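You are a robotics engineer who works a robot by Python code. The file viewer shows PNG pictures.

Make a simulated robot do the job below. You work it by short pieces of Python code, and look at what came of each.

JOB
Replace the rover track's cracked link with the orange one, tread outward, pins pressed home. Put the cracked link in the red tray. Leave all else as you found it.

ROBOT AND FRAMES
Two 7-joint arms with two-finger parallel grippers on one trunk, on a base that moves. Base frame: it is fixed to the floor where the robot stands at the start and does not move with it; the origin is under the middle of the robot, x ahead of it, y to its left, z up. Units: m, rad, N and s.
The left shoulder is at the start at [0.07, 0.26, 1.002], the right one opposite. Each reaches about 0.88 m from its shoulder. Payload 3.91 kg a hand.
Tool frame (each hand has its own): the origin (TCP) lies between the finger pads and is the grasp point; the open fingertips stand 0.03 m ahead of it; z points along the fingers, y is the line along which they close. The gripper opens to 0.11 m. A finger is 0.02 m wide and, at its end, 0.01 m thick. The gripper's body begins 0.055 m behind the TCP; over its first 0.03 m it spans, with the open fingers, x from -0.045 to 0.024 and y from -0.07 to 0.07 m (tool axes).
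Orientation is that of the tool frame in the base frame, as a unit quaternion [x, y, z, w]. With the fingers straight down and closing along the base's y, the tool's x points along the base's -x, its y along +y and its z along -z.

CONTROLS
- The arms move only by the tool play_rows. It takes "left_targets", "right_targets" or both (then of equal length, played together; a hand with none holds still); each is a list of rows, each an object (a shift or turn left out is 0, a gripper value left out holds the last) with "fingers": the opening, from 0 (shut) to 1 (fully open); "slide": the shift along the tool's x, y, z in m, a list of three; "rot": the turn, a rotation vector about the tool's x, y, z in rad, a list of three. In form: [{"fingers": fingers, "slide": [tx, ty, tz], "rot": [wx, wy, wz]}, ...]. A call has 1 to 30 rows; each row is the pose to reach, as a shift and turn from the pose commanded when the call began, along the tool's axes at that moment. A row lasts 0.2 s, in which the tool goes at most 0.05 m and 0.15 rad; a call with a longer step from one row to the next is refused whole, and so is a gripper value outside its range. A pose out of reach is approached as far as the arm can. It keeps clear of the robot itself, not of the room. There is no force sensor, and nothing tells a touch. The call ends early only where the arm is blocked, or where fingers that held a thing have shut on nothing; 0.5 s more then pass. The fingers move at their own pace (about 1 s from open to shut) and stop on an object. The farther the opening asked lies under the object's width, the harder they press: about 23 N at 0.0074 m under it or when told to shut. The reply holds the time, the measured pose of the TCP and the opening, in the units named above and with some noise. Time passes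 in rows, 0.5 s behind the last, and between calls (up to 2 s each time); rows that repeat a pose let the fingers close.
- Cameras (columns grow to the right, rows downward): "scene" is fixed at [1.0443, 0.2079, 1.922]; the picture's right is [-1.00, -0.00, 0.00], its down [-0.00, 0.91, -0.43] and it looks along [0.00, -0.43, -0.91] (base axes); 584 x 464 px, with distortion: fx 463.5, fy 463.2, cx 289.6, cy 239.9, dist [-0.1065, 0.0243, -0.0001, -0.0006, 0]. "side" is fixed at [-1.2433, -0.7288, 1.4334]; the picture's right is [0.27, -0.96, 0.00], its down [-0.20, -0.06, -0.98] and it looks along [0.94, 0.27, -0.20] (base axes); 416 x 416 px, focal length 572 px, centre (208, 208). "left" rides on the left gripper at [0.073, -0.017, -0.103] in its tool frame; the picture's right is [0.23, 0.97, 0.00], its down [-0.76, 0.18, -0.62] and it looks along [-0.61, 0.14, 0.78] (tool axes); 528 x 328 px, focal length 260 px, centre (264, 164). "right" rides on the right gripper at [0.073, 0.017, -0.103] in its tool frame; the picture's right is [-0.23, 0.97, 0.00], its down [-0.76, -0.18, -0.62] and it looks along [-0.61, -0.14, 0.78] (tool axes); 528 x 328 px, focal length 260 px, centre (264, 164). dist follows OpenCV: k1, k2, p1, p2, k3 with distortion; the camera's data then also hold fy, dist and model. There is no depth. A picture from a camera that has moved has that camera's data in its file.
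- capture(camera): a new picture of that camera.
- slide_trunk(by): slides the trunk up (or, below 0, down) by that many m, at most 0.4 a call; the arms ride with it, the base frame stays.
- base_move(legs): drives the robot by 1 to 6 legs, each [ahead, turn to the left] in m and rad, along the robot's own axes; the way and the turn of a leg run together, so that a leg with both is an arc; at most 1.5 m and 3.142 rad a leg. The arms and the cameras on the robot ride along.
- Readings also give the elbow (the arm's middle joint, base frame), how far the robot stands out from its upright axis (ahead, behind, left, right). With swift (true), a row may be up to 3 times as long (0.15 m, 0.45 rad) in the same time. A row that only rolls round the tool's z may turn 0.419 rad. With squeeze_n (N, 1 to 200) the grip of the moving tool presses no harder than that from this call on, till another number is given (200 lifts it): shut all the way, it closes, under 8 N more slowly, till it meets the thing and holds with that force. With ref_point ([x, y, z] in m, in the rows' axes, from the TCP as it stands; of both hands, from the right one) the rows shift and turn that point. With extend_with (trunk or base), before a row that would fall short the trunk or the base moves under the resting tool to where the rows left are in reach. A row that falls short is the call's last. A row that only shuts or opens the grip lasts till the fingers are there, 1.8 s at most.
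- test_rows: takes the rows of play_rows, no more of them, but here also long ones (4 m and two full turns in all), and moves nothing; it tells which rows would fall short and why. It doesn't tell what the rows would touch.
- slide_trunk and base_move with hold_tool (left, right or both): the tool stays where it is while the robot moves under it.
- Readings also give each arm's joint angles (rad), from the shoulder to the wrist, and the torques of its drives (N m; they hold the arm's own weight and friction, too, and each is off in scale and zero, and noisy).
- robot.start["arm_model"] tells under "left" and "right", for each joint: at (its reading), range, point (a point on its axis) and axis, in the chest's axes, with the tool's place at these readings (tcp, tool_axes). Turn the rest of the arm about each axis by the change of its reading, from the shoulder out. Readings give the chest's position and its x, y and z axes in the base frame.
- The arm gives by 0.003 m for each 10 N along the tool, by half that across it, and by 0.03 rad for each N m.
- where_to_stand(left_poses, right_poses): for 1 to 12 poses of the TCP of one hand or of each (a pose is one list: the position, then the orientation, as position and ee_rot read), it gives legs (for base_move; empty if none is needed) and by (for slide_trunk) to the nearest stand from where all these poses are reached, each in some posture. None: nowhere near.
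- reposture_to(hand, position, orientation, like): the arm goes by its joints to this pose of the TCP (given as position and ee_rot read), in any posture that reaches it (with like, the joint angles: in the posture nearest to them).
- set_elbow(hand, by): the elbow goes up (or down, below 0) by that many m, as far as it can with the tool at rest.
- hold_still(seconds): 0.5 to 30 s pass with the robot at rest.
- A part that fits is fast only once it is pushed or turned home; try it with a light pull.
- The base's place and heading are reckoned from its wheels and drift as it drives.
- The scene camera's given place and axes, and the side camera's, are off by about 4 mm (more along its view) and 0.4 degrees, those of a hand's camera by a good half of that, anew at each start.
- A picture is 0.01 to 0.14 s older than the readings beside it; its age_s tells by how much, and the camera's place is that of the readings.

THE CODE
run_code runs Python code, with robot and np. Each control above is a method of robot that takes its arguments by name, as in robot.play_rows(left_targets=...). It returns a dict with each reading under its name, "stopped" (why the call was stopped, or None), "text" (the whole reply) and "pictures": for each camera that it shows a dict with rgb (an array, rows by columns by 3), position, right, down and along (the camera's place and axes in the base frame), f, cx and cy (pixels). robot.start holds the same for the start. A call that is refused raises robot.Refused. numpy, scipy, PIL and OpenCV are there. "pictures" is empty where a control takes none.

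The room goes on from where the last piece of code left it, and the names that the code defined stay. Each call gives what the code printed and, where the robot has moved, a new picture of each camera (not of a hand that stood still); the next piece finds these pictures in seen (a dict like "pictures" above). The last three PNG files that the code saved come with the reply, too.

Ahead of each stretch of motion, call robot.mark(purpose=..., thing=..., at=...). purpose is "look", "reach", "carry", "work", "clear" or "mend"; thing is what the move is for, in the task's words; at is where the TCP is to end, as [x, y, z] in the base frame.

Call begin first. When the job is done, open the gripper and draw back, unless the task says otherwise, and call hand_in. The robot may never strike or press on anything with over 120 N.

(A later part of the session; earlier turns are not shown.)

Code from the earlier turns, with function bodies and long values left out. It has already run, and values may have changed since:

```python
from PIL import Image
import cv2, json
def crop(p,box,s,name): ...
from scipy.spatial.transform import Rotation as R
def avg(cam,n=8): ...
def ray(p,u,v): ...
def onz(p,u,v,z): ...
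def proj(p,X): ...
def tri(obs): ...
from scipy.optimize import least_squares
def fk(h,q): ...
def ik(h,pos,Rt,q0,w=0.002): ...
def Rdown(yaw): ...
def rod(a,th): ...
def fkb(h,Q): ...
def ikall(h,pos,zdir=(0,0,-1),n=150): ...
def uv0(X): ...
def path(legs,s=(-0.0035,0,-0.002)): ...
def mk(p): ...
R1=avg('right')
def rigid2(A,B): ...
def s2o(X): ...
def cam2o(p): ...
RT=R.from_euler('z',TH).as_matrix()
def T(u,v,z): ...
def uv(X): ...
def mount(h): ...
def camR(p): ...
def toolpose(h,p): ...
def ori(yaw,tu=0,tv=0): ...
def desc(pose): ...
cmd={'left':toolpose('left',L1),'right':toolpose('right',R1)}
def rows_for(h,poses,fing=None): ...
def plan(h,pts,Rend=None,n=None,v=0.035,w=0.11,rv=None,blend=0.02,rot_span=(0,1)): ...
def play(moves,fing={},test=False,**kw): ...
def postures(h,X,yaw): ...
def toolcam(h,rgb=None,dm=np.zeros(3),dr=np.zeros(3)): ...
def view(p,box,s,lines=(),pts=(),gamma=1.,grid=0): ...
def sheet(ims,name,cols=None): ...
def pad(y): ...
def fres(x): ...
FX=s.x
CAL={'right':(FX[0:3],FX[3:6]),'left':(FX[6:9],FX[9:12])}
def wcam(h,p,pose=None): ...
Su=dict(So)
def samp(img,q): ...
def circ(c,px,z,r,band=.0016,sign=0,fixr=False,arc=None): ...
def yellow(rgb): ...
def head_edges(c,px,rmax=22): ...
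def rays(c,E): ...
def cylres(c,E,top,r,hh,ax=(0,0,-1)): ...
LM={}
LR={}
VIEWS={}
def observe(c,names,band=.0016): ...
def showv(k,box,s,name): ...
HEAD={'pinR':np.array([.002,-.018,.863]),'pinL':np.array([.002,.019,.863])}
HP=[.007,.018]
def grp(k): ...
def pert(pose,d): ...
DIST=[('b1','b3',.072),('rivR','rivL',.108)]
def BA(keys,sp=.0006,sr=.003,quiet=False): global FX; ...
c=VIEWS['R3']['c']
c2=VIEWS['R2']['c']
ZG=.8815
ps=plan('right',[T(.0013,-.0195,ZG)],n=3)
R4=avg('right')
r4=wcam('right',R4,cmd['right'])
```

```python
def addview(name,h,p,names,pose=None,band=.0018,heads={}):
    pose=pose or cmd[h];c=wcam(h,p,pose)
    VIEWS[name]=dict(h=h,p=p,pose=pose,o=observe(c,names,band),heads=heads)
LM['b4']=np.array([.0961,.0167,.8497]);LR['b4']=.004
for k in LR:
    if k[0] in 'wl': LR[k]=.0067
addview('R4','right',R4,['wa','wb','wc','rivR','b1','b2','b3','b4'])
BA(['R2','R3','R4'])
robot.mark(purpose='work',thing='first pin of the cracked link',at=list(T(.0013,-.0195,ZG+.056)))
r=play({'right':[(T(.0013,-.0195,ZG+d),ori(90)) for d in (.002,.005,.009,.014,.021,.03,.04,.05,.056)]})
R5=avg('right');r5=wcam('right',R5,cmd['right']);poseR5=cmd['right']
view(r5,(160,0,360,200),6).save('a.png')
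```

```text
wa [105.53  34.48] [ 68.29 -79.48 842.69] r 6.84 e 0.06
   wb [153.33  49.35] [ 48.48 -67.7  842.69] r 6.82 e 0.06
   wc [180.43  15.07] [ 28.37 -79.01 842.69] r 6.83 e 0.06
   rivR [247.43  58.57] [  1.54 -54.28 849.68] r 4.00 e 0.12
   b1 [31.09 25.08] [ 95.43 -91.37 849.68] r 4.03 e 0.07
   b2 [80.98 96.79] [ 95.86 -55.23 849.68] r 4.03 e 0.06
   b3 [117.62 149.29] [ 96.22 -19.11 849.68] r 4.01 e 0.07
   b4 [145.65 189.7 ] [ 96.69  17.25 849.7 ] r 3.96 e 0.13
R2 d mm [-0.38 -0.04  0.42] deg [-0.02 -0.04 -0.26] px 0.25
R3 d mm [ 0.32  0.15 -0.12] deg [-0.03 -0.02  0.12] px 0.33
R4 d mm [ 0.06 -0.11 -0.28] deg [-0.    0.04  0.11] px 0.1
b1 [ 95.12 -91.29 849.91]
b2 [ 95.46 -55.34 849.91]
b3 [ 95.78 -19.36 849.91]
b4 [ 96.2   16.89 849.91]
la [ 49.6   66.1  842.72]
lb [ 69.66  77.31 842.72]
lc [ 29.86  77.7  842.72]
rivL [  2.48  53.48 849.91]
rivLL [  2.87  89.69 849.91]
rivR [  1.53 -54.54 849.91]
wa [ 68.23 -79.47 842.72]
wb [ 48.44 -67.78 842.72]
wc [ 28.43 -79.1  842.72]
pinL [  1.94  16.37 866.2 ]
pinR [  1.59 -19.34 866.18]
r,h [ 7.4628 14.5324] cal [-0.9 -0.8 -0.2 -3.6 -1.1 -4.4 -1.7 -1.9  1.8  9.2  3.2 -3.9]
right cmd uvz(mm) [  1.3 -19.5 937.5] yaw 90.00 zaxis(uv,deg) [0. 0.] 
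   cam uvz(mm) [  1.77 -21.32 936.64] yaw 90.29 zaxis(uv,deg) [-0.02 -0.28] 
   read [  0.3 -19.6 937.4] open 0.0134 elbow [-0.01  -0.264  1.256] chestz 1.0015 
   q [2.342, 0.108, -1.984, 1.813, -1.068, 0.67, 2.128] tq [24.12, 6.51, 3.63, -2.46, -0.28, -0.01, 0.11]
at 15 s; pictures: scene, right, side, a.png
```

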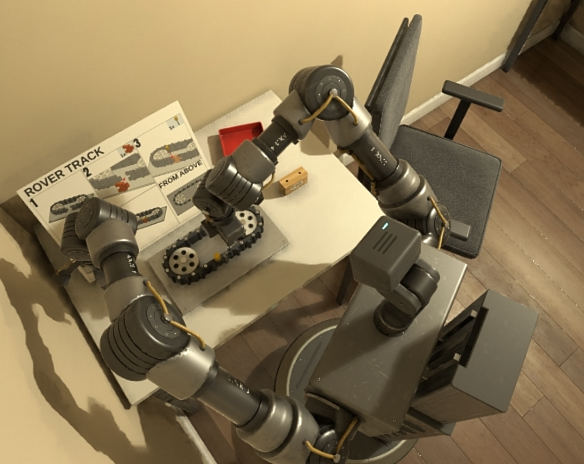

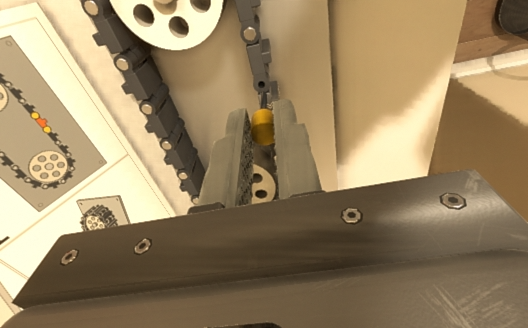

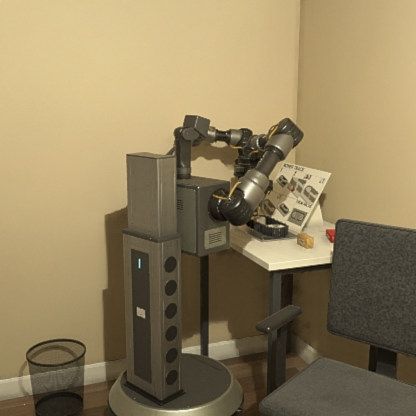

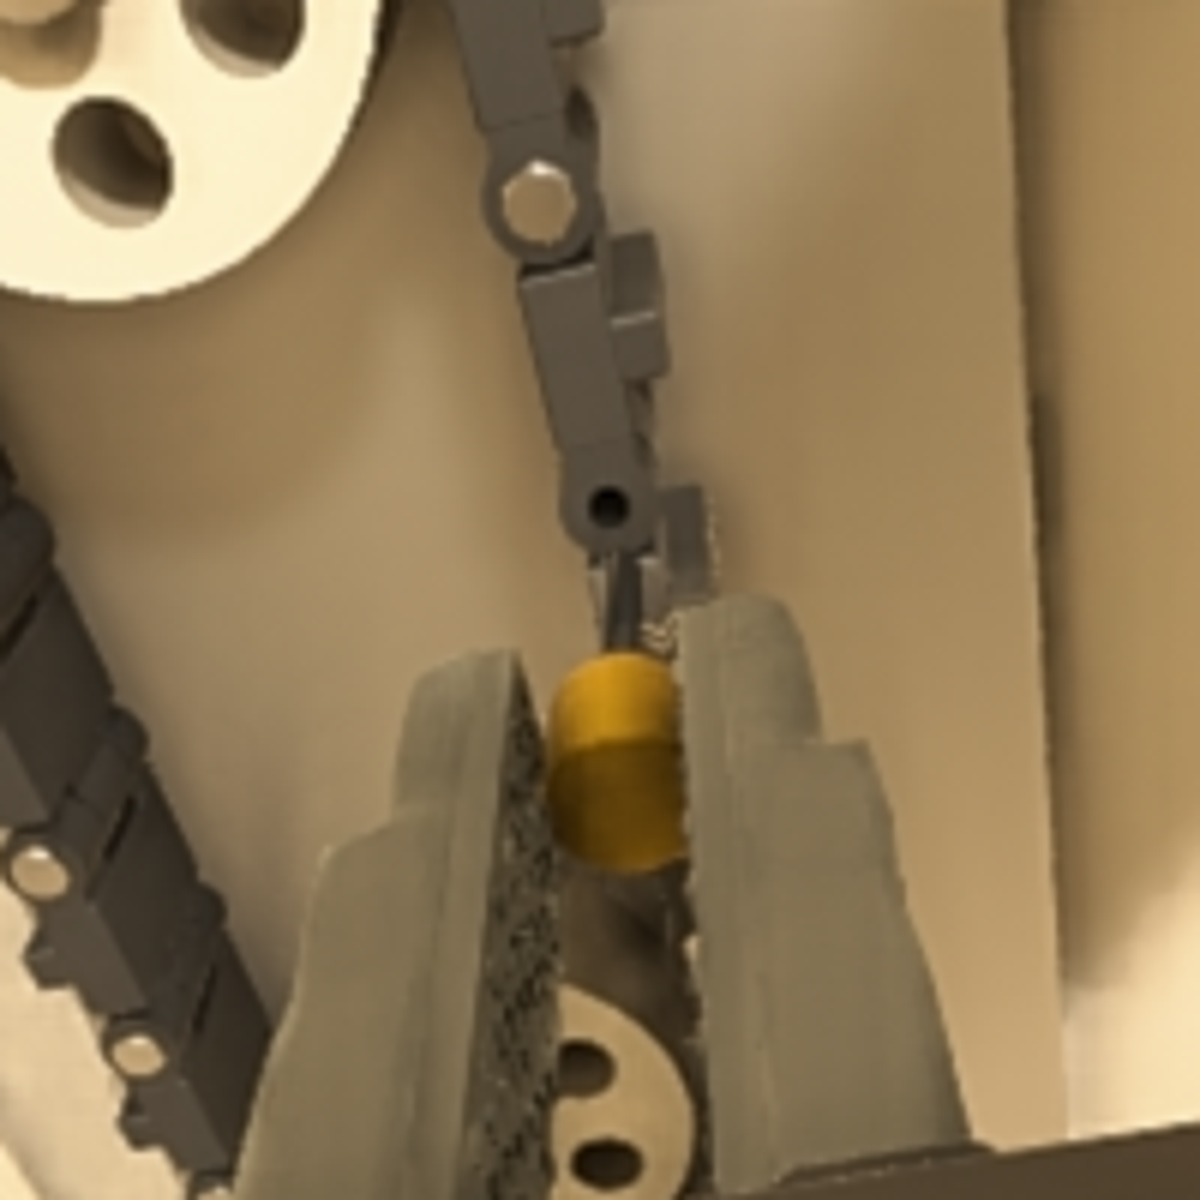

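```python
LM['hR']=np.array([.0016,-.0193,.849]);LR['hR']=.0025
addview('R5','right',R5,['wa','wb','wc','rivR','b1','b2','b3','b4','hR'])
BA(['R2','R3','R4','R5'],quiet=True);print(LM['hR'],circ(VIEWS['R5']['c'],VIEWS['R5']['o']['hR'],.849,.0025,sign=1))
LM['hR']=onz(VIEWS['R5']['c'],*VIEWS['R5']['o']['hR'],.849)
robot.mark(purpose='carry',thing='first pin, to the pin block',at=list(T(.085,-.305,.875)))
r=play({'right':plan('right',[T(.03,-.12,.95),T(.085,-.305,.94)],ori(90),n=11,blend=.1)})
R6=avg('right');r6=wcam('right',R6,cmd['right']);poseR6=cmd['right']
view(r6,(160,0,360,200),6).save('a.png')
S6=avg('scene');D6=avg('side')
sheet([view(S6,(260,140,330,210),10),view(D6,(280,200,335,255),12)],'b.png')
```

```text
wa [143.71  15.81] [ 69.53 -79.15 842.72] r 6.78 e 0.05
   wb [178.85  27.43] [ 49.63 -67.38 842.72] r 6.78 e 0.06
   wc [200.3    1.16] [ 29.6  -78.53 842.72] r 6.73 e 0.05
   rivR [249.92  33.9 ] [  2.56 -53.94 849.91] r 4.07 e 0.08
   b1 [91.36  7.85] [ 96.47 -91.05 849.91] r 4.00 e 0.06
   b2 [122.36  64.52] [ 96.85 -55.05 849.91] r 4.05 e 0.09
   b3 [147.05 109.36] [ 97.12 -18.95 849.91] r 4.19 e 0.12
   b4 [166.56 145.65] [ 97.79  17.07 849.91] r 4.09 e 0.13
   hR [261.49  84.69] [  3.14 -17.74 849.  ] r 2.61 e 0.05
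R2 d mm [-0.15  0.08  0.55] deg [-0.02 -0.05 -0.31] px 0.3
R3 d mm [ 0.57  0.29 -0.05] deg [-0.04 -0.04  0.07] px 0.29
R4 d mm [ 0.32  0.05 -0.28] deg [-0.05  0.01  0.05] px 0.15
R5 d mm [-0.8  -0.45 -0.18] deg [0.03 0.1  0.13] px 0.15
pinL [  2.25  16.61 866.1 ]
pinR [  1.87 -19.13 866.08]
r,h [ 7.4714 14.5522] cal [-1.  -0.8 -0.3 -3.6 -0.7 -4.4 -1.8 -1.9  1.8  9.2  3.6 -3.9]
[ 0.0038 -0.0115  0.8316] (array([261.487,  84.697]), array([ 0.0022, -0.0182,  0.849 ]), np.float64(0.002612219021499815), np.float64(0.05076449181461596))
right cmd uvz(mm) [  85. -305.  940.] yaw 90.00 zaxis(uv,deg) [0. 0.] 
   cam uvz(mm) [  85.22 -303.47  939.46] yaw 90.32 zaxis(uv,deg) [ 0.07 -0.12] 
   read [  86.4 -304.5  941.7] open 0.0134 elbow [-0.018 -0.528  1.232] chestz 1.0011 
   q [2.578, 0.775, -2.295, 2.117, -1.283, 0.597, 1.583] tq [18.2, -7.03, 4.25, -1.76, -0.34, -0.08, 0.16]
at 18 s; pictures: scene, right, side, a.png, b.png
```

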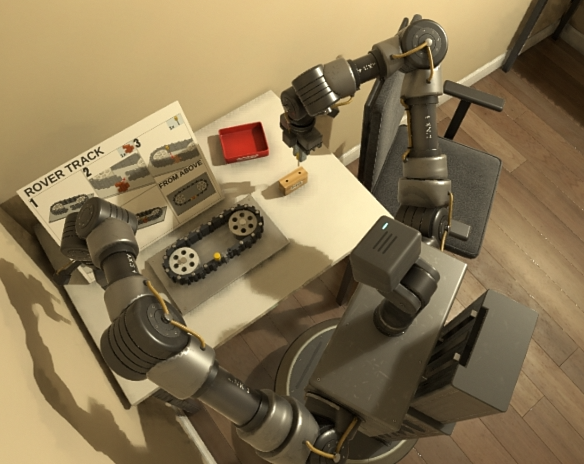

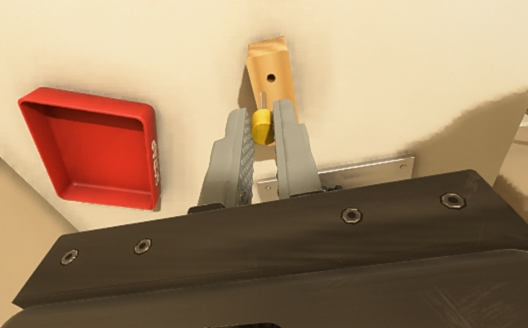

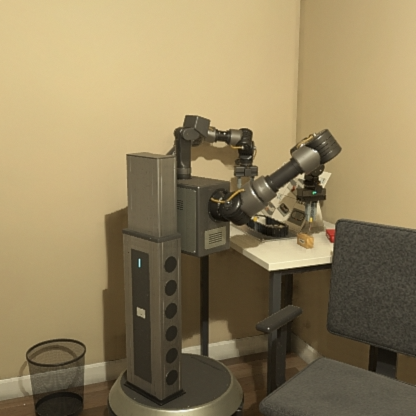

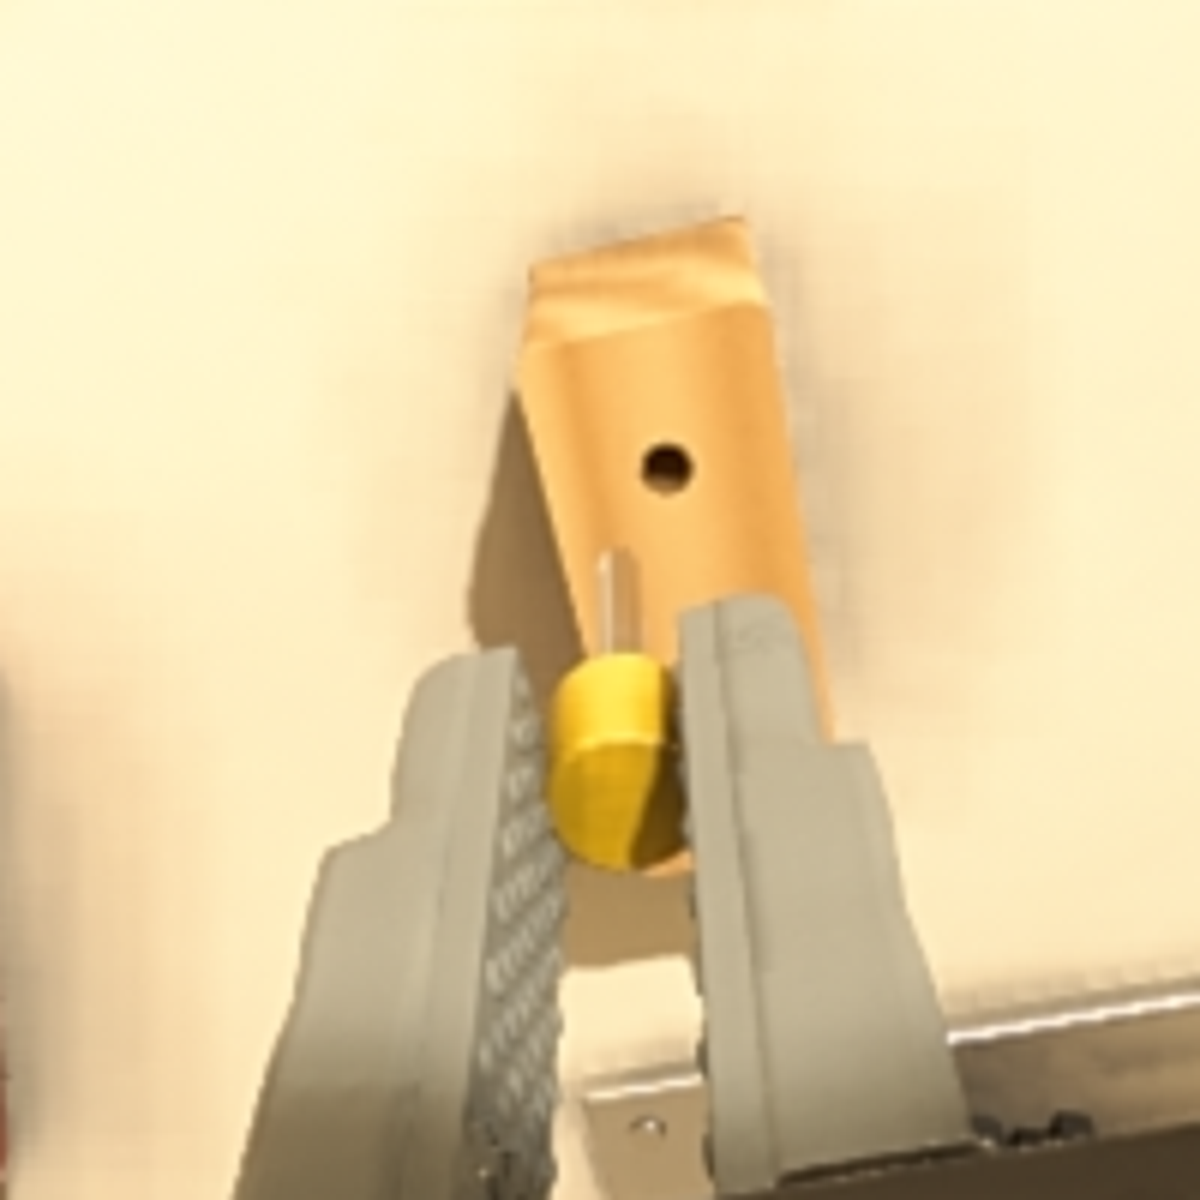

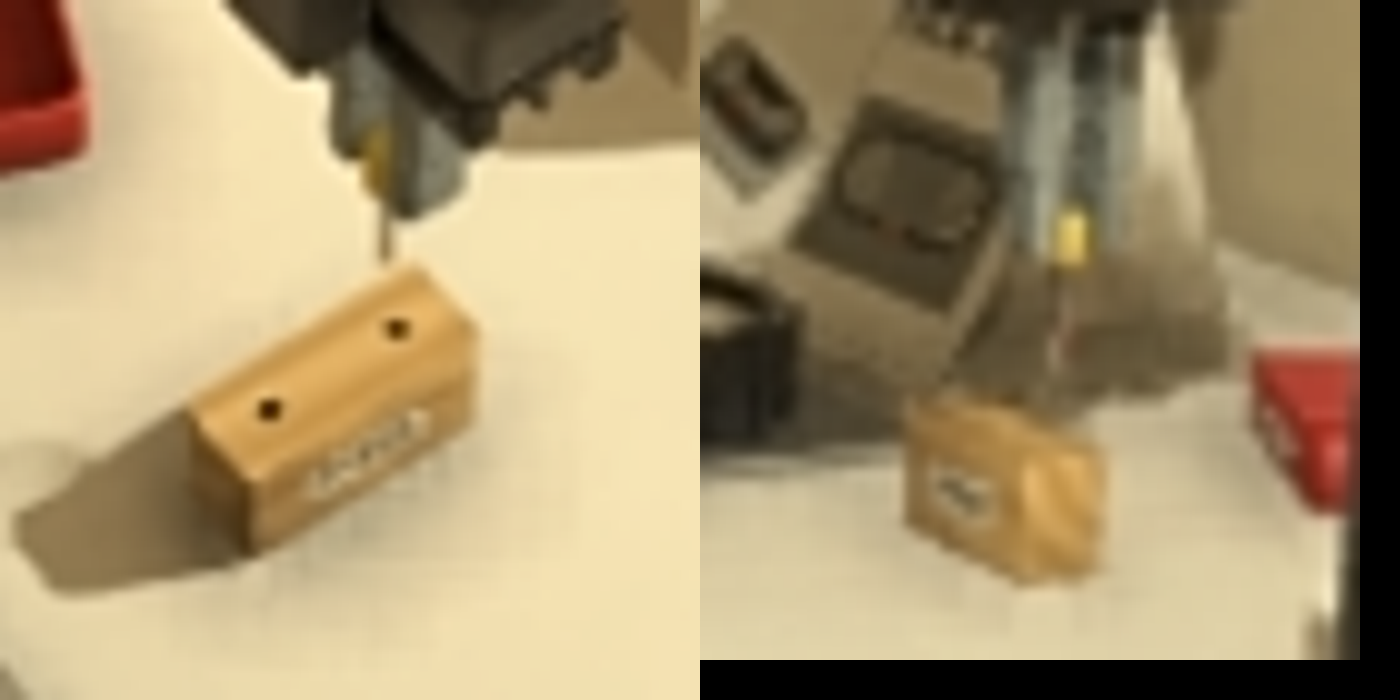

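```python
def onu(c,u,v,val,axis):
    o,d=ray(c,u,v);return o+d*(val-o[axis])/d[axis]
r6=wcam('right',R6,poseR6)
for zt in (.799,.802):
    b=[onz(r6,160+a/6,v/6,zt) for a,v in ((531,268),(745,215))]
    print(zt,b,[onu(r6,160+a/6,v/6,bb[1],1) for (a,v),bb in zip(((522,348),(768,300)),b)])
for z in (.836,.84,.844):
    print(z,circ(r6,(160+667/6,468/6),z,.003,sign=1),[onz(r6,160+a/6,v/6,z) for a,v in ((522,348),(768,300),(670,875))])
tp=uv(poseR6[0])
print('tip near edge',onu(r6,262.7,91.2,tp[1]+.00115-.001,1)-tp)
print('scene holes',[circ(Su,px,.84,.003,band=.003,sign=1)[1] for px in ((260+39.7,140+32.8),(260+27,140+40.9))])
print('scene rivR',onz(Su,190+820/16,225+277/16,.8498),LM['rivR'])
print('scene tip',proj(Su,tp+[0.0004,.001,-.072]),(260+38.6,140+26.3))
print('plate corner',onz(r6,160+578/6,1100/6,.808),tri([(r6,160+578/6,1100/6),(wcam('right',R1),350+130/6,25/6)]))
view(r6,(240,65,290,150),14).save('a.png')
```

```text
0.799 [array([ 0.0946, -0.3209,  0.799 ]), array([ 0.0628, -0.3209,  0.799 ])] [array([ 0.0941, -0.3209,  0.8379]), array([ 0.0628, -0.3209,  0.8425])]
0.802 [array([ 0.0943, -0.3216,  0.802 ]), array([ 0.0629, -0.3215,  0.802 ])] [array([ 0.0938, -0.3216,  0.8404]), array([ 0.0629, -0.3215,  0.845 ])]
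0.836 (array([271.0811,  78.225 ]), array([ 0.0795, -0.3008,  0.836 ]), np.float64(0.003359774761455174), np.float64(0.06231673027622944)) [array([ 0.0943, -0.3204,  0.836 ]), array([ 0.0626, -0.319 ,  0.836 ]), array([ 0.0927, -0.236 ,  0.836 ])]
0.84 (array([271.0807,  78.219 ]), array([ 0.0793, -0.3023,  0.84  ]), np.float64(0.0032903293466122834), np.float64(0.06259143267862456)) [array([ 0.0938, -0.3215,  0.84  ]), array([ 0.0627, -0.3202,  0.84  ]), array([ 0.0922, -0.2388,  0.84  ])]
0.844 (array([271.0778,  78.2259]), array([ 0.0791, -0.3037,  0.844 ]), np.float64(0.0032279989415535675), np.float64(0.05825888254567049)) [array([ 0.0933, -0.3225,  0.844 ]), array([ 0.0628, -0.3213,  0.844 ]), array([ 0.0917, -0.2415,  0.844 ])]
tip near edge [ 0.0005  0.0001 -0.072 ]
scene holes [array([ 0.0803, -0.3048,  0.84  ]), array([ 0.0808, -0.2604,  0.84  ])]
scene rivR [-0.0018 -0.0532  0.8498] [ 0.0017 -0.0544  0.8499]
scene tip [298.7358 166.1822] (298.6, 166.3)
plate corner [ 0.1257 -0.1666  0.808 ] (array([ 0.1257, -0.1656,  0.807 ]), [array([0.244 , 0.0345]), array([-0.2658,  0.3471])])
at 18 s; pictures: a.png
```

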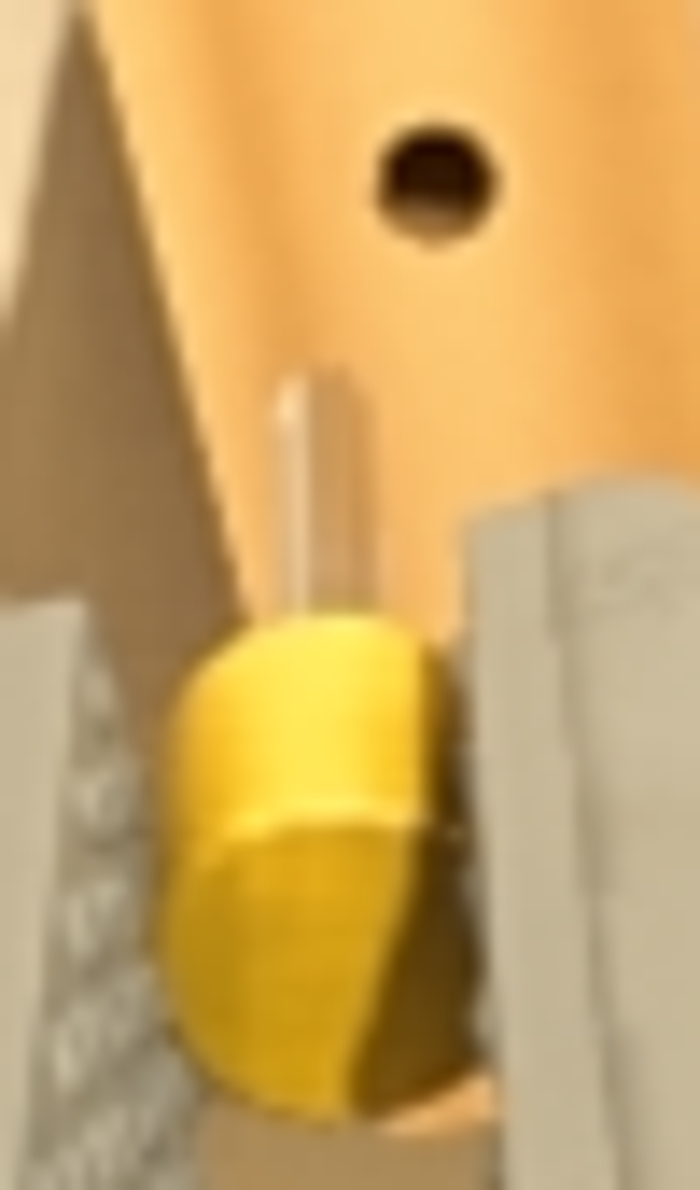

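```python
r=play({'right':plan('right',[T(.0787,-.3043,.92)],n=3)})
R7=avg('right');poseR7=cmd['right'];r7=wcam('right',R7,poseR7)
for z in (.836,.84,.844,.848):
    a=circ(r7,proj(r7,[.0792,-.3032,.843]),z,.0032,sign=1,arc=(170,370));print(z,a,[onz(r7,*proj(r7,X),z) for X in []])
view(r7,(220,20,310,150),9,pts=[uv(poseR7[0])+[.0005,.00115,-.072],uv(poseR7[0])+[.0005,.00115,-.077]]).save('a.png')
def rect(c,z,u0,u1,v0,v1,res=.0001):
    uu,vv=np.meshgrid(np.arange(u1,u0,-res),np.arange(v0,v1,res));q=proj(c,np.stack([uu,vv,0*uu+z],-1)).astype(np.float32)-.5
    return cv2.remap(c['rgb'],q[...,0],q[...,1],cv2.INTER_CUBIC)
sheet([Image.fromarray(rect(c,.843,.055,.105,-.335,-.265)) for c in (r6,r7)],'b.png')
```

```text
right cmd uvz(mm) [  78.7 -304.3  920. ] yaw 90.00 zaxis(uv,deg) [0. 0.] 
   cam uvz(mm) [  80.28 -303.86  918.28] yaw 90.13 zaxis(uv,deg) [-0.02 -0.17] 
   read [  78.7 -304.3  920.1] open 0.0134 elbow [-0.011 -0.528  1.221] chestz 1.0011 
   q [2.539, 0.794, -2.288, 2.169, -1.258, 0.545, 1.634] tq [18.27, -6.25, 4.87, -1.52, -0.05, -0.12, 0.09]
0.836 (array([262.6284,  90.7971]), array([ 0.0804, -0.2995,  0.836 ]), np.float64(0.003465497342040455), np.float64(0.060140581107836086)) []
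0.84 (array([262.6293,  90.7988]), array([ 0.08  , -0.3012,  0.84  ]), np.float64(0.0033932563129355224), np.float64(0.06065542417416818)) []
0.844 (array([262.6367,  90.801 ]), array([ 0.0796, -0.3028,  0.844 ]), np.float64(0.0033212805404383193), np.float64(0.05825747448213971)) []
0.848 (array([262.6407,  90.8098]), array([ 0.0792, -0.3044,  0.848 ]), np.float64(0.0032515996298097313), np.float64(0.062375559895742116)) []
at 19 s; pictures: scene, right, side, a.png, b.png
```

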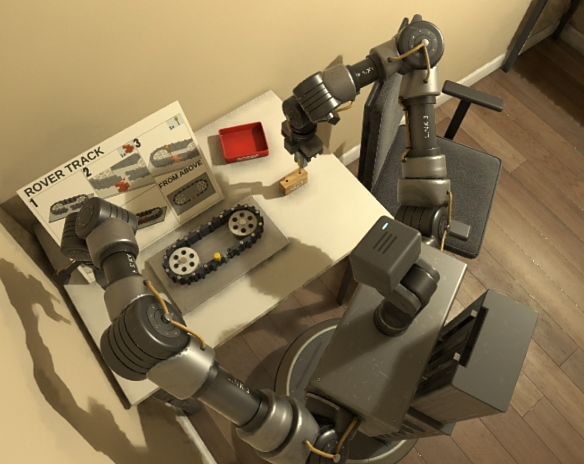

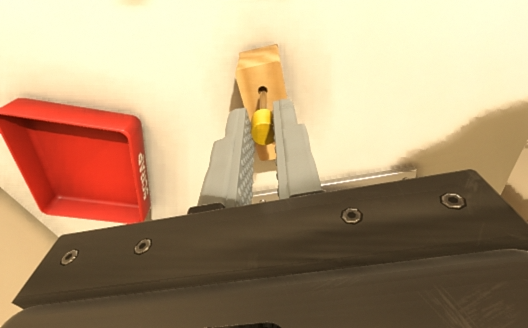

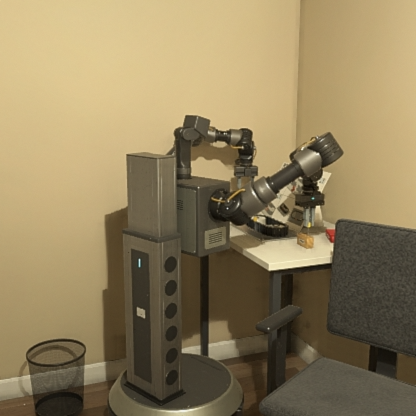

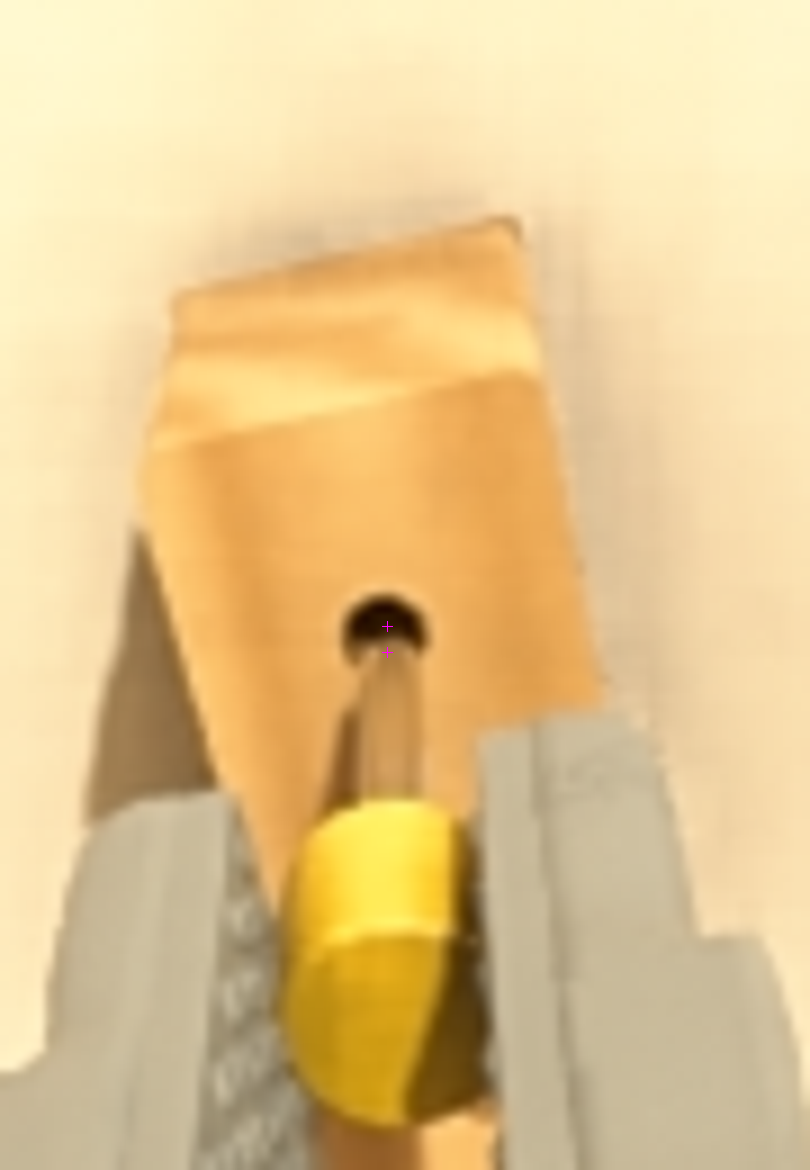

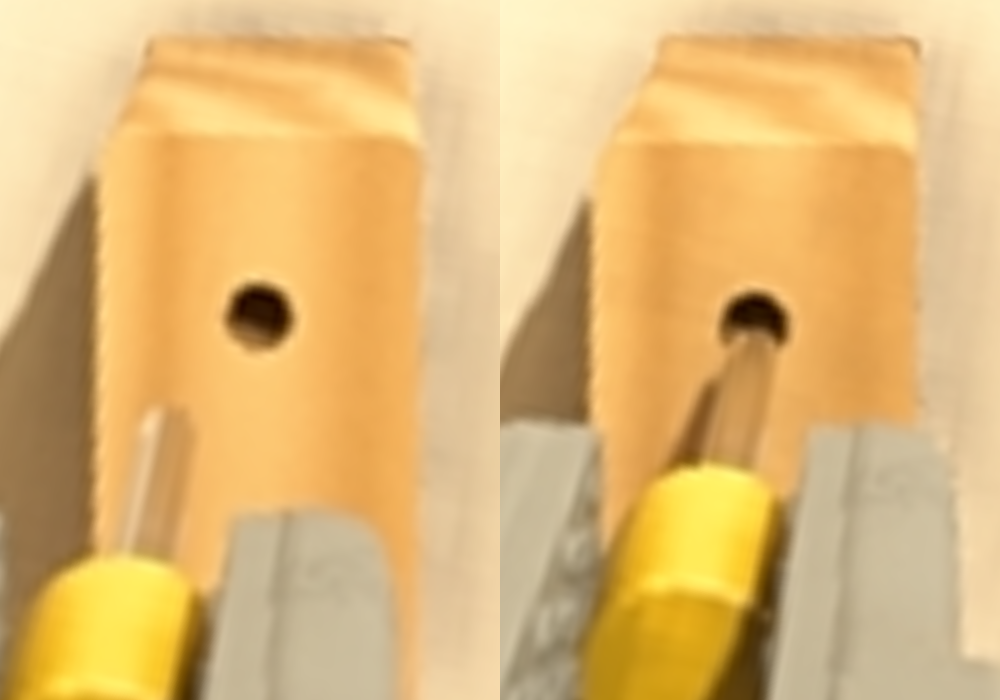

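```python
H2=np.array([.0791,-.3038])
r=play({'right':[(T(*H2,z),ori(90)) for z in (.918,.915,.911,.906)]})
R8=avg('right',4);r8=wcam('right',R8,cmd['right'])
view(r8,(220,20,310,150),8).save('a.png')
```

```text
right cmd uvz(mm) [  79.1 -303.8  906. ] yaw 90.00 zaxis(uv,deg) [0. 0.] 
   cam uvz(mm) [  78.77 -303.91  905.62] yaw 90.31 zaxis(uv,deg) [-0.07 -0.2 ] 
   read [  78.4 -303.7  907.6] open 0.0134 elbow [-0.006 -0.533  1.218] chestz 1.0011 
   q [2.512, 0.805, -2.288, 2.187, -1.244, 0.51, 1.648] tq [18.4, -6.77, 4.32, -1.81, -0.24, -0.12, 0.11]
at 20 s; pictures: scene, right, side, a.png
```

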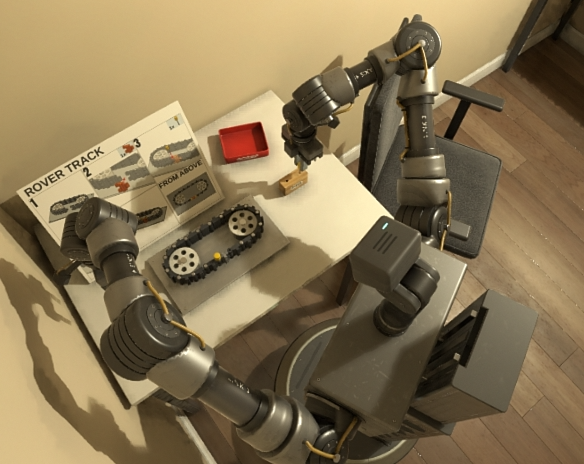

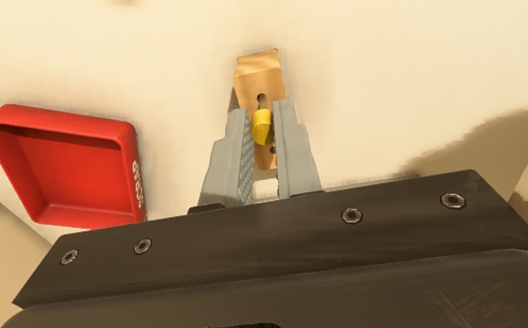

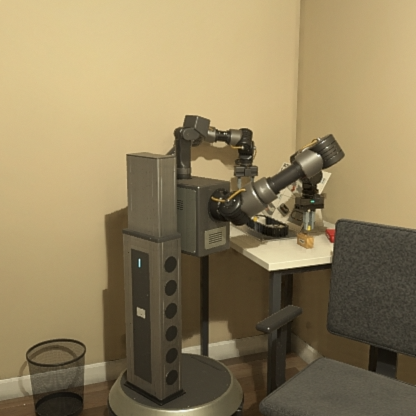

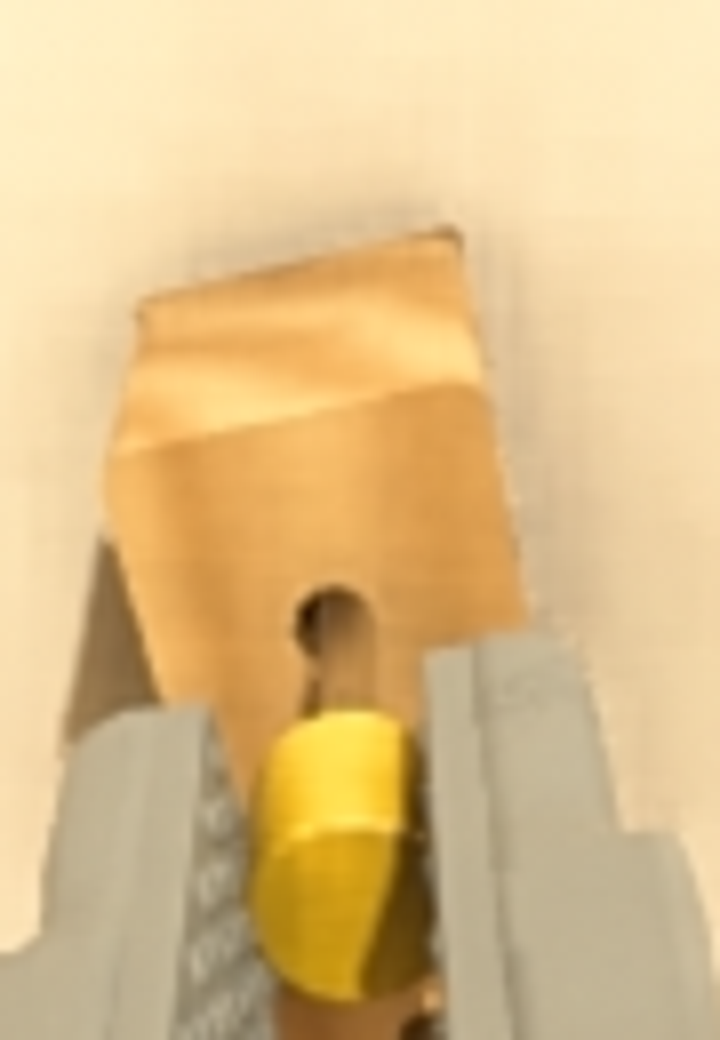

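```python
H2=np.array([.0798,-.3038])
r=play({'right':[(T(*H2,z),ori(90)) for z in (.901,.893,.885,.880,.8775)]})
R9=avg('right',4);r9=wcam('right',R9,cmd['right'])
dev=np.abs(yellow(R9['rgb'])[105:150,255:268]>90).sum(1)-np.abs(yellow(R8['rgb'])[105:150,255:268]>90).sum(1)
view(r9,(200,20,330,190),6).save('a.png')
```

```text
right cmd uvz(mm) [  79.8 -303.8  877.5] yaw 90.00 zaxis(uv,deg) [0. 0.] 
   cam uvz(mm) [  79.98 -305.03  875.81] yaw 90.18 zaxis(uv,deg) [-0.02 -0.14] 
   read [  78.8 -304.4  878.3] open 0.0134 elbow [ 0.006 -0.527  1.205] chestz 1.0009 
   q [2.456, 0.813, -2.316, 2.211, -1.201, 0.431, 1.667] tq [18.49, -6.26, 3.99, -1.07, -0.11, -0.17, 0.14]
at 21 s; pictures: scene, right, side, a.png
```

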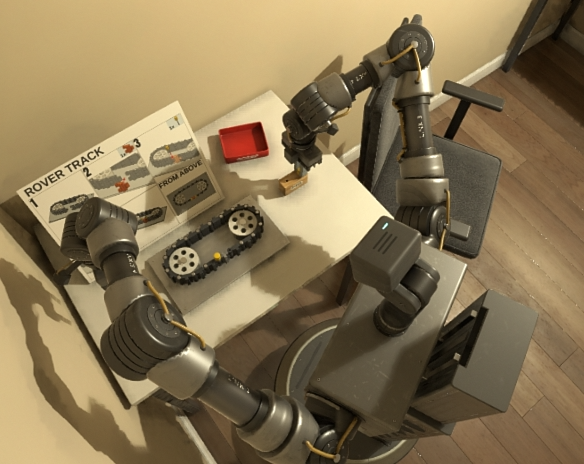

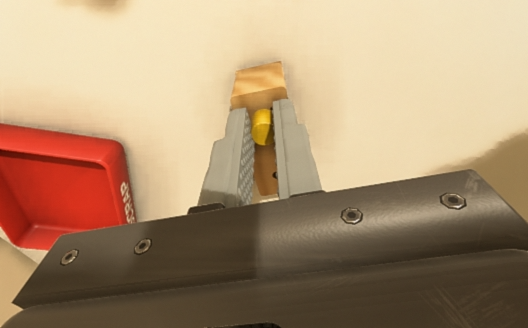

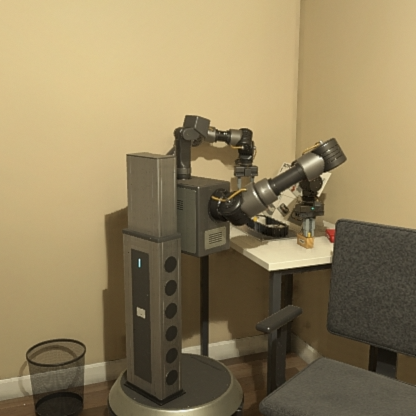

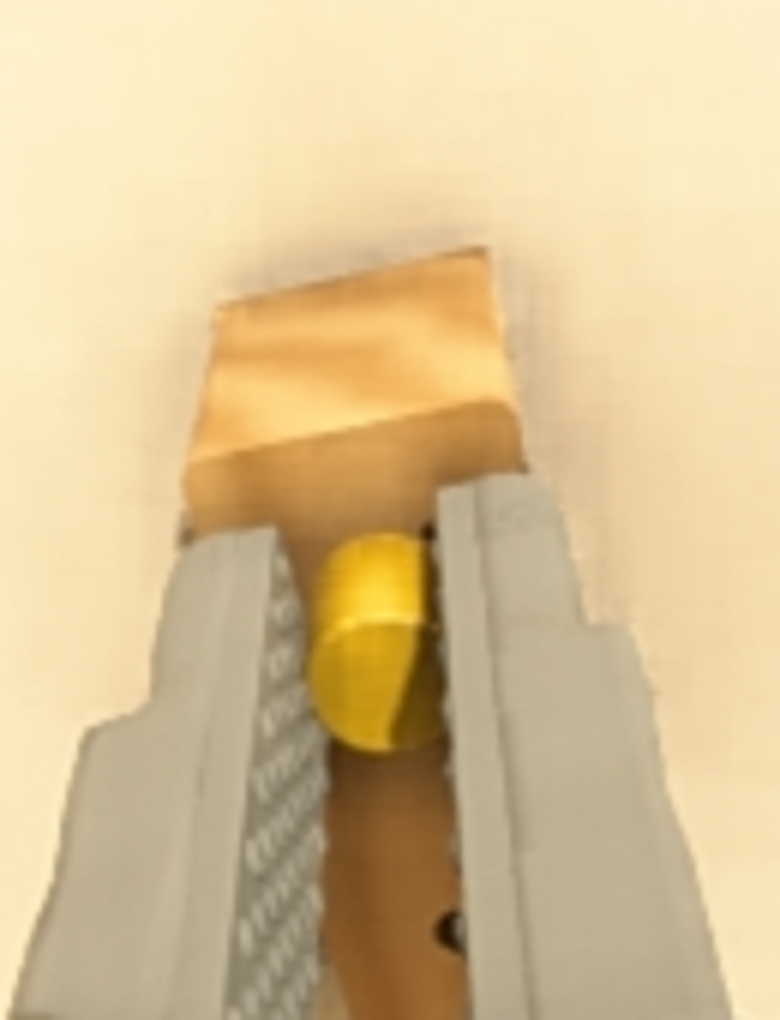

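```python
robot.mark(purpose='clear',thing='first pin',at=list(T(*H2,.905)))
r=play({'right':[cmd['right']]+[(T(*H2,z),ori(90)) for z in (.888,.905)]},{'right':.28})
R10=avg('right');poseR10=cmd['right'];r10=wcam('right',R10,poseR10)
view(r10,(200,20,330,190),6).save('a.png')
```

```text
right cmd uvz(mm) [  79.8 -303.8  905. ] yaw 90.00 zaxis(uv,deg) [0. 0.] 
   cam uvz(mm) [  79.42 -303.58  903.44] yaw 90.36 zaxis(uv,deg) [-0.1  -0.11] 
   read [  79.6 -303.1  905.4] open 0.0304 elbow [-0.003 -0.531  1.214] chestz 1.0008 
   q [2.508, 0.805, -2.293, 2.183, -1.241, 0.503, 1.644] tq [18.92, -5.91, 4.12, -1.73, -0.22, -0.05, 0.17]
at 23 s; pictures: scene, right, side, a.png
```

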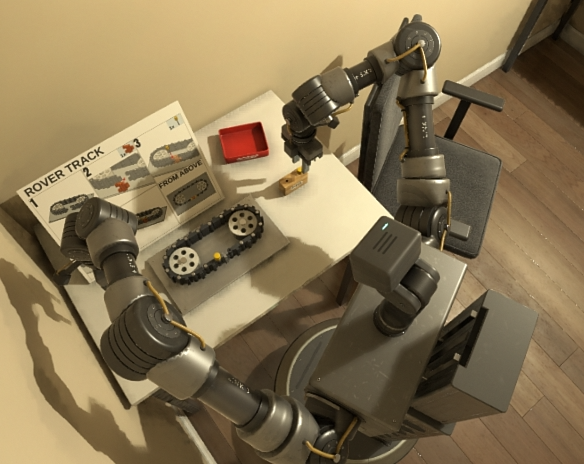

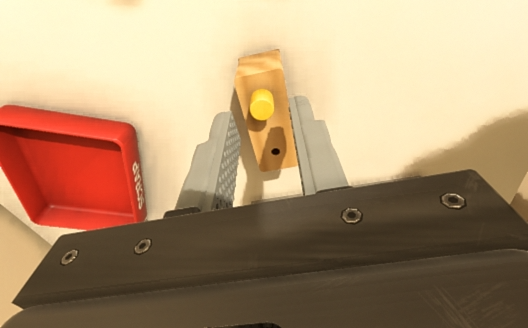

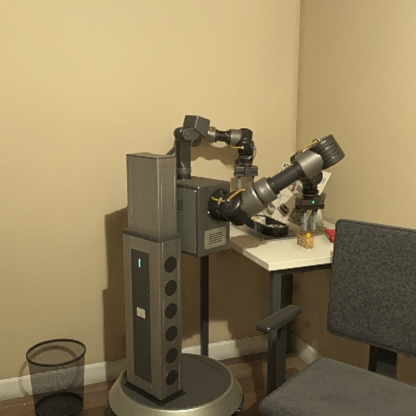

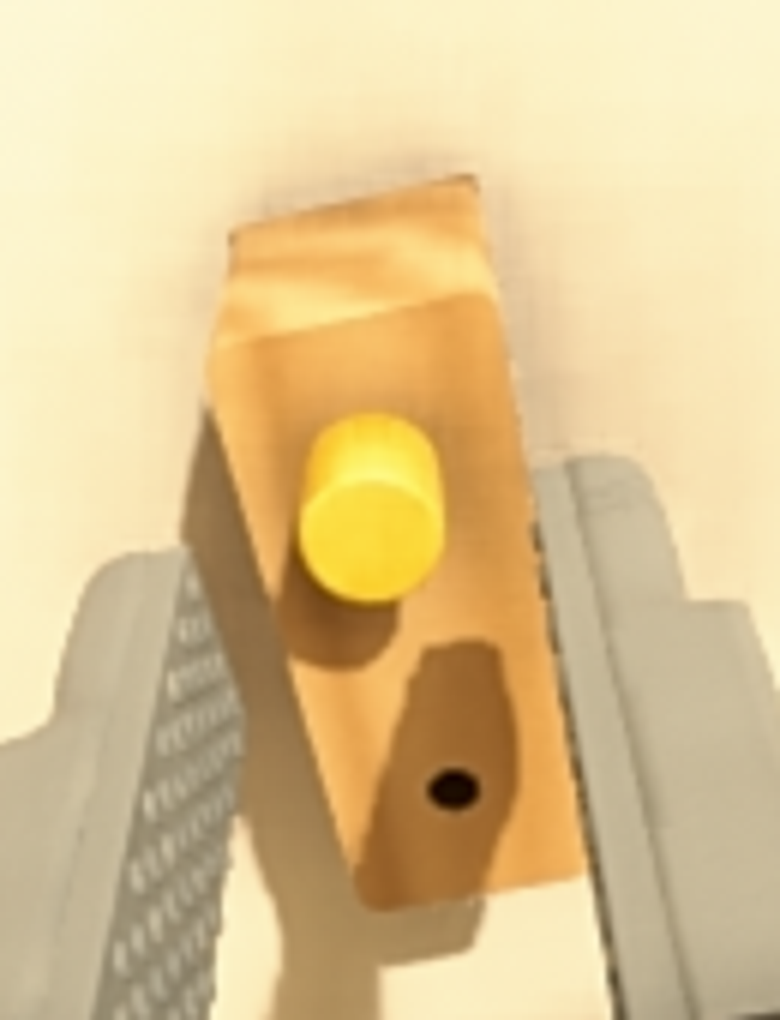

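```python
for z in (.84,.843,.846): print(z,circ(r10,(200+454/6,20+790/6),z,.0032,sign=1))
for z in (.857,.86,.863): print(z,circ(r10,(200+372/6,20+541/6),z,.0075,arc=(-10,190)))
robot.mark(purpose='reach',thing='second pin of the cracked link',at=list(T(.0017,.017,ZG)))
r=play({'right':plan('right',[T(.04,-.14,.925),T(.0017,.017,.908)],n=11,blend=.14)})
R11=avg('right');r11=wcam('right',R11,cmd['right'])
view(r11,(60,0,340,210),5).save('a.png')
```

```text
0.84 (array([275.7496, 151.716 ]), array([ 0.0809, -0.2551,  0.84  ]), np.float64(0.003326097154083663), np.float64(0.1038708635840756))
0.843 (array([275.7424, 151.713 ]), array([ 0.0806, -0.2572,  0.843 ]), np.float64(0.0032674105749470723), np.float64(0.09743023518794412))
0.846 (array([275.7449, 151.7129]), array([ 0.0803, -0.2594,  0.846 ]), np.float64(0.0032122311366927724), np.float64(0.1050054993524739))
0.857 (array([261.8827, 109.3528]), array([ 0.0813, -0.3019,  0.857 ]), np.float64(0.007719621294634677), np.float64(0.11127515768467357))
0.86 (array([261.8714, 109.3509]), array([ 0.0809, -0.3033,  0.86  ]), np.float64(0.007569889439185713), np.float64(0.1190996629160902))
0.863 (array([261.8743, 109.3626]), array([ 0.0806, -0.3048,  0.863 ]), np.float64(0.007407849156552272), np.float64(0.1094168550981921))
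right cmd uvz(mm) [  1.7  17.  908. ] yaw 90.00 zaxis(uv,deg) [0. 0.] 
   cam uvz(mm) [  1.65  16.49 905.67] yaw 90.26 zaxis(uv,deg) [-0.05 -0.32] 
   read [  1.7  16.8 907.3] open 0.0304 elbow [-0.013 -0.226  1.237] chestz 1.0015 
   q [2.271, 0.012, -2.007, 1.716, -1.045, 0.635, 2.129] tq [24.19, 7.94, 4.3, -1.93, -0.08, -0.22, 0.21]
at 26 s; pictures: scene, right, side, a.png
```

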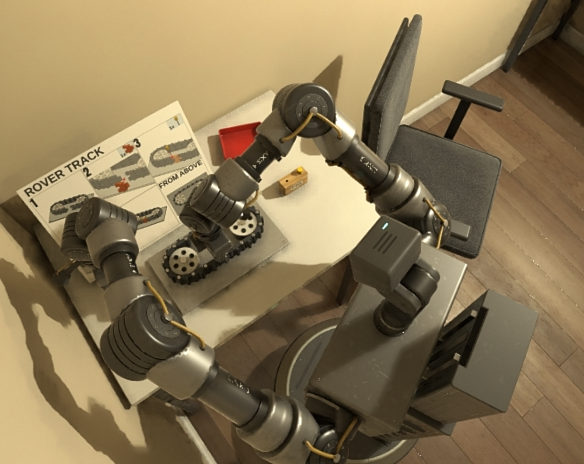

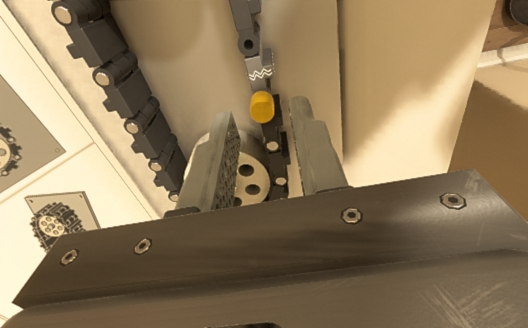

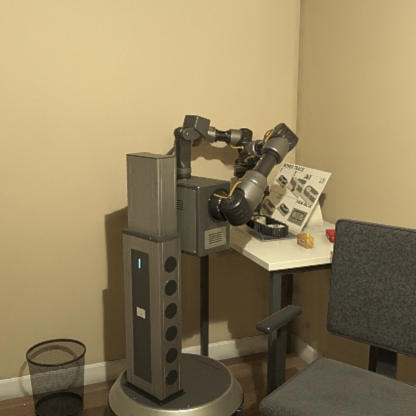

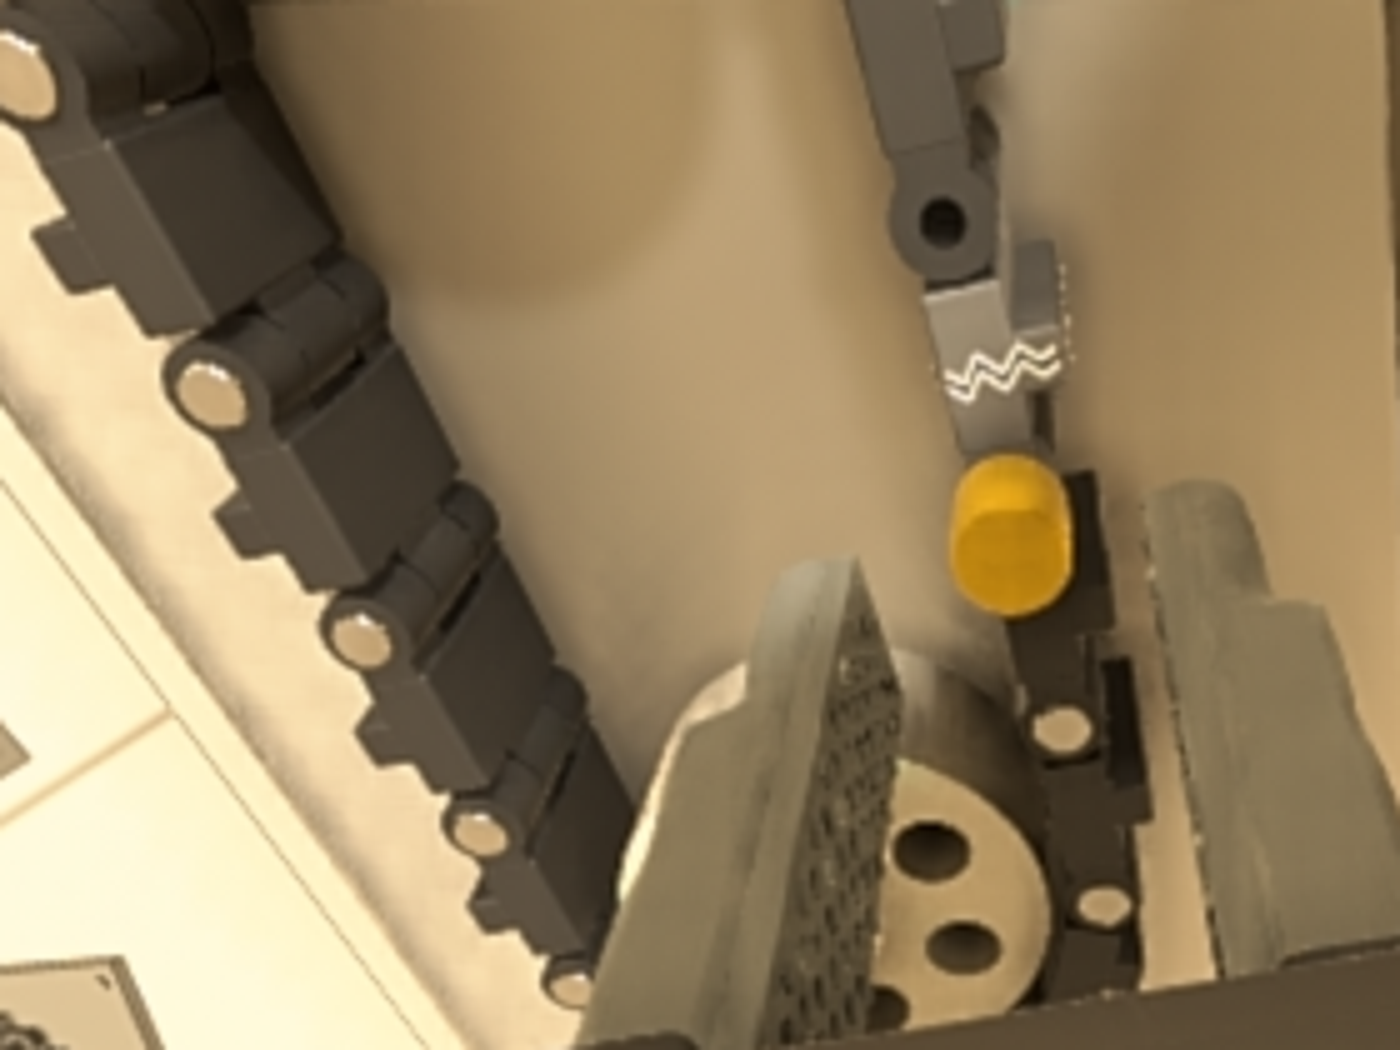

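```python
LM['b5']=LM['b4']+[.0003,.036,0];LR['b5']=.004
LM['ld']=LM['lc']+[.0002,.023,0];LR['ld']=.0067
LR['hR']=.0026
addview('R11','right',R11,['b2','b3','b4','b5','hR','rivL','rivLL','lc','ld'],heads={'pinL':head_edges(r11,(262.2,107))})
KEYS=['R2','R3','R4','R5','R11']
BA(KEYS)
```

```text
b2 [63.08 15.32] [ 96.75 -54.98 849.95] r 4.05 e 0.07
   b3 [102.36  79.24] [ 97.16 -18.89 849.95] r 4.06 e 0.12
   b4 [132.44 128.37] [ 97.65  17.49 849.95] r 3.98 e 0.11
   b5 [156.14 167.08] [ 98.14  53.96 849.95] r 4.05 e 0.13
   hR [248.59  44.74] [  2.57 -17.67 849.  ] r 2.70 e 0.06
   rivL [272.78 146.11] [  3.28  55.14 849.95] r 4.00 e 0.12
   rivLL [280.96 181.26] [  3.86  91.62 849.95] r 4.23 e 0.12
   lc [246.23 170.49] [ 31.03  79.56 842.59] r 6.66 e 0.12
   ld [252.72 189.79] [ 31.36 102.74 842.59] r 6.79 e 0.12
R2 d mm [-0.09  0.08  0.8 ] deg [ 0.04 -0.04 -0.33] px 0.31
R3 d mm [0.57 0.38 0.23] deg [-0.03 -0.06  0.05] px 0.35
R4 d mm [ 0.38  0.19 -0.1 ] deg [-0.06 -0.01  0.01] px 0.17
R5 d mm [-0.73 -0.32 -0.07] deg [0.03 0.08 0.09] px 0.16
R11 d mm [-0.15 -0.33 -0.9 ] deg [-0.06  0.08  0.1 ] px 0.2
b1 [ 95.31 -91.19 850.3 ]
b2 [ 95.7  -55.24 850.3 ]
b3 [ 96.02 -19.32 850.3 ]
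b4 [ 96.46  16.7  850.3 ]
b5 [ 96.85  52.78 850.3 ]
hR [  2.15 -18.54 850.27]
la [ 50.1   66.53 842.86]
lb [ 70.2   77.75 842.86]
lc [ 30.34  78.21 842.86]
ld [ 30.61 101.21 842.86]
rivL [  2.84  53.74 850.3 ]
rivLL [  3.34  90.02 850.3 ]
rivR [  1.76 -54.31 850.3 ]
wa [ 68.57 -79.31 842.86]
wb [ 48.75 -67.58 842.86]
wc [ 28.72 -78.86 842.86]
pinL [  2.37  17.39 865.5 ]
pinR [  1.98 -18.58 865.49]
r,h [ 7.4953 14.6986] cal [-0.9 -0.8 -0.3 -3.7 -0.8 -4.4 -1.8 -1.9  1.8  9.3  3.5 -3.9]
at 26 s; pictures: none, as the robot has not moved
```

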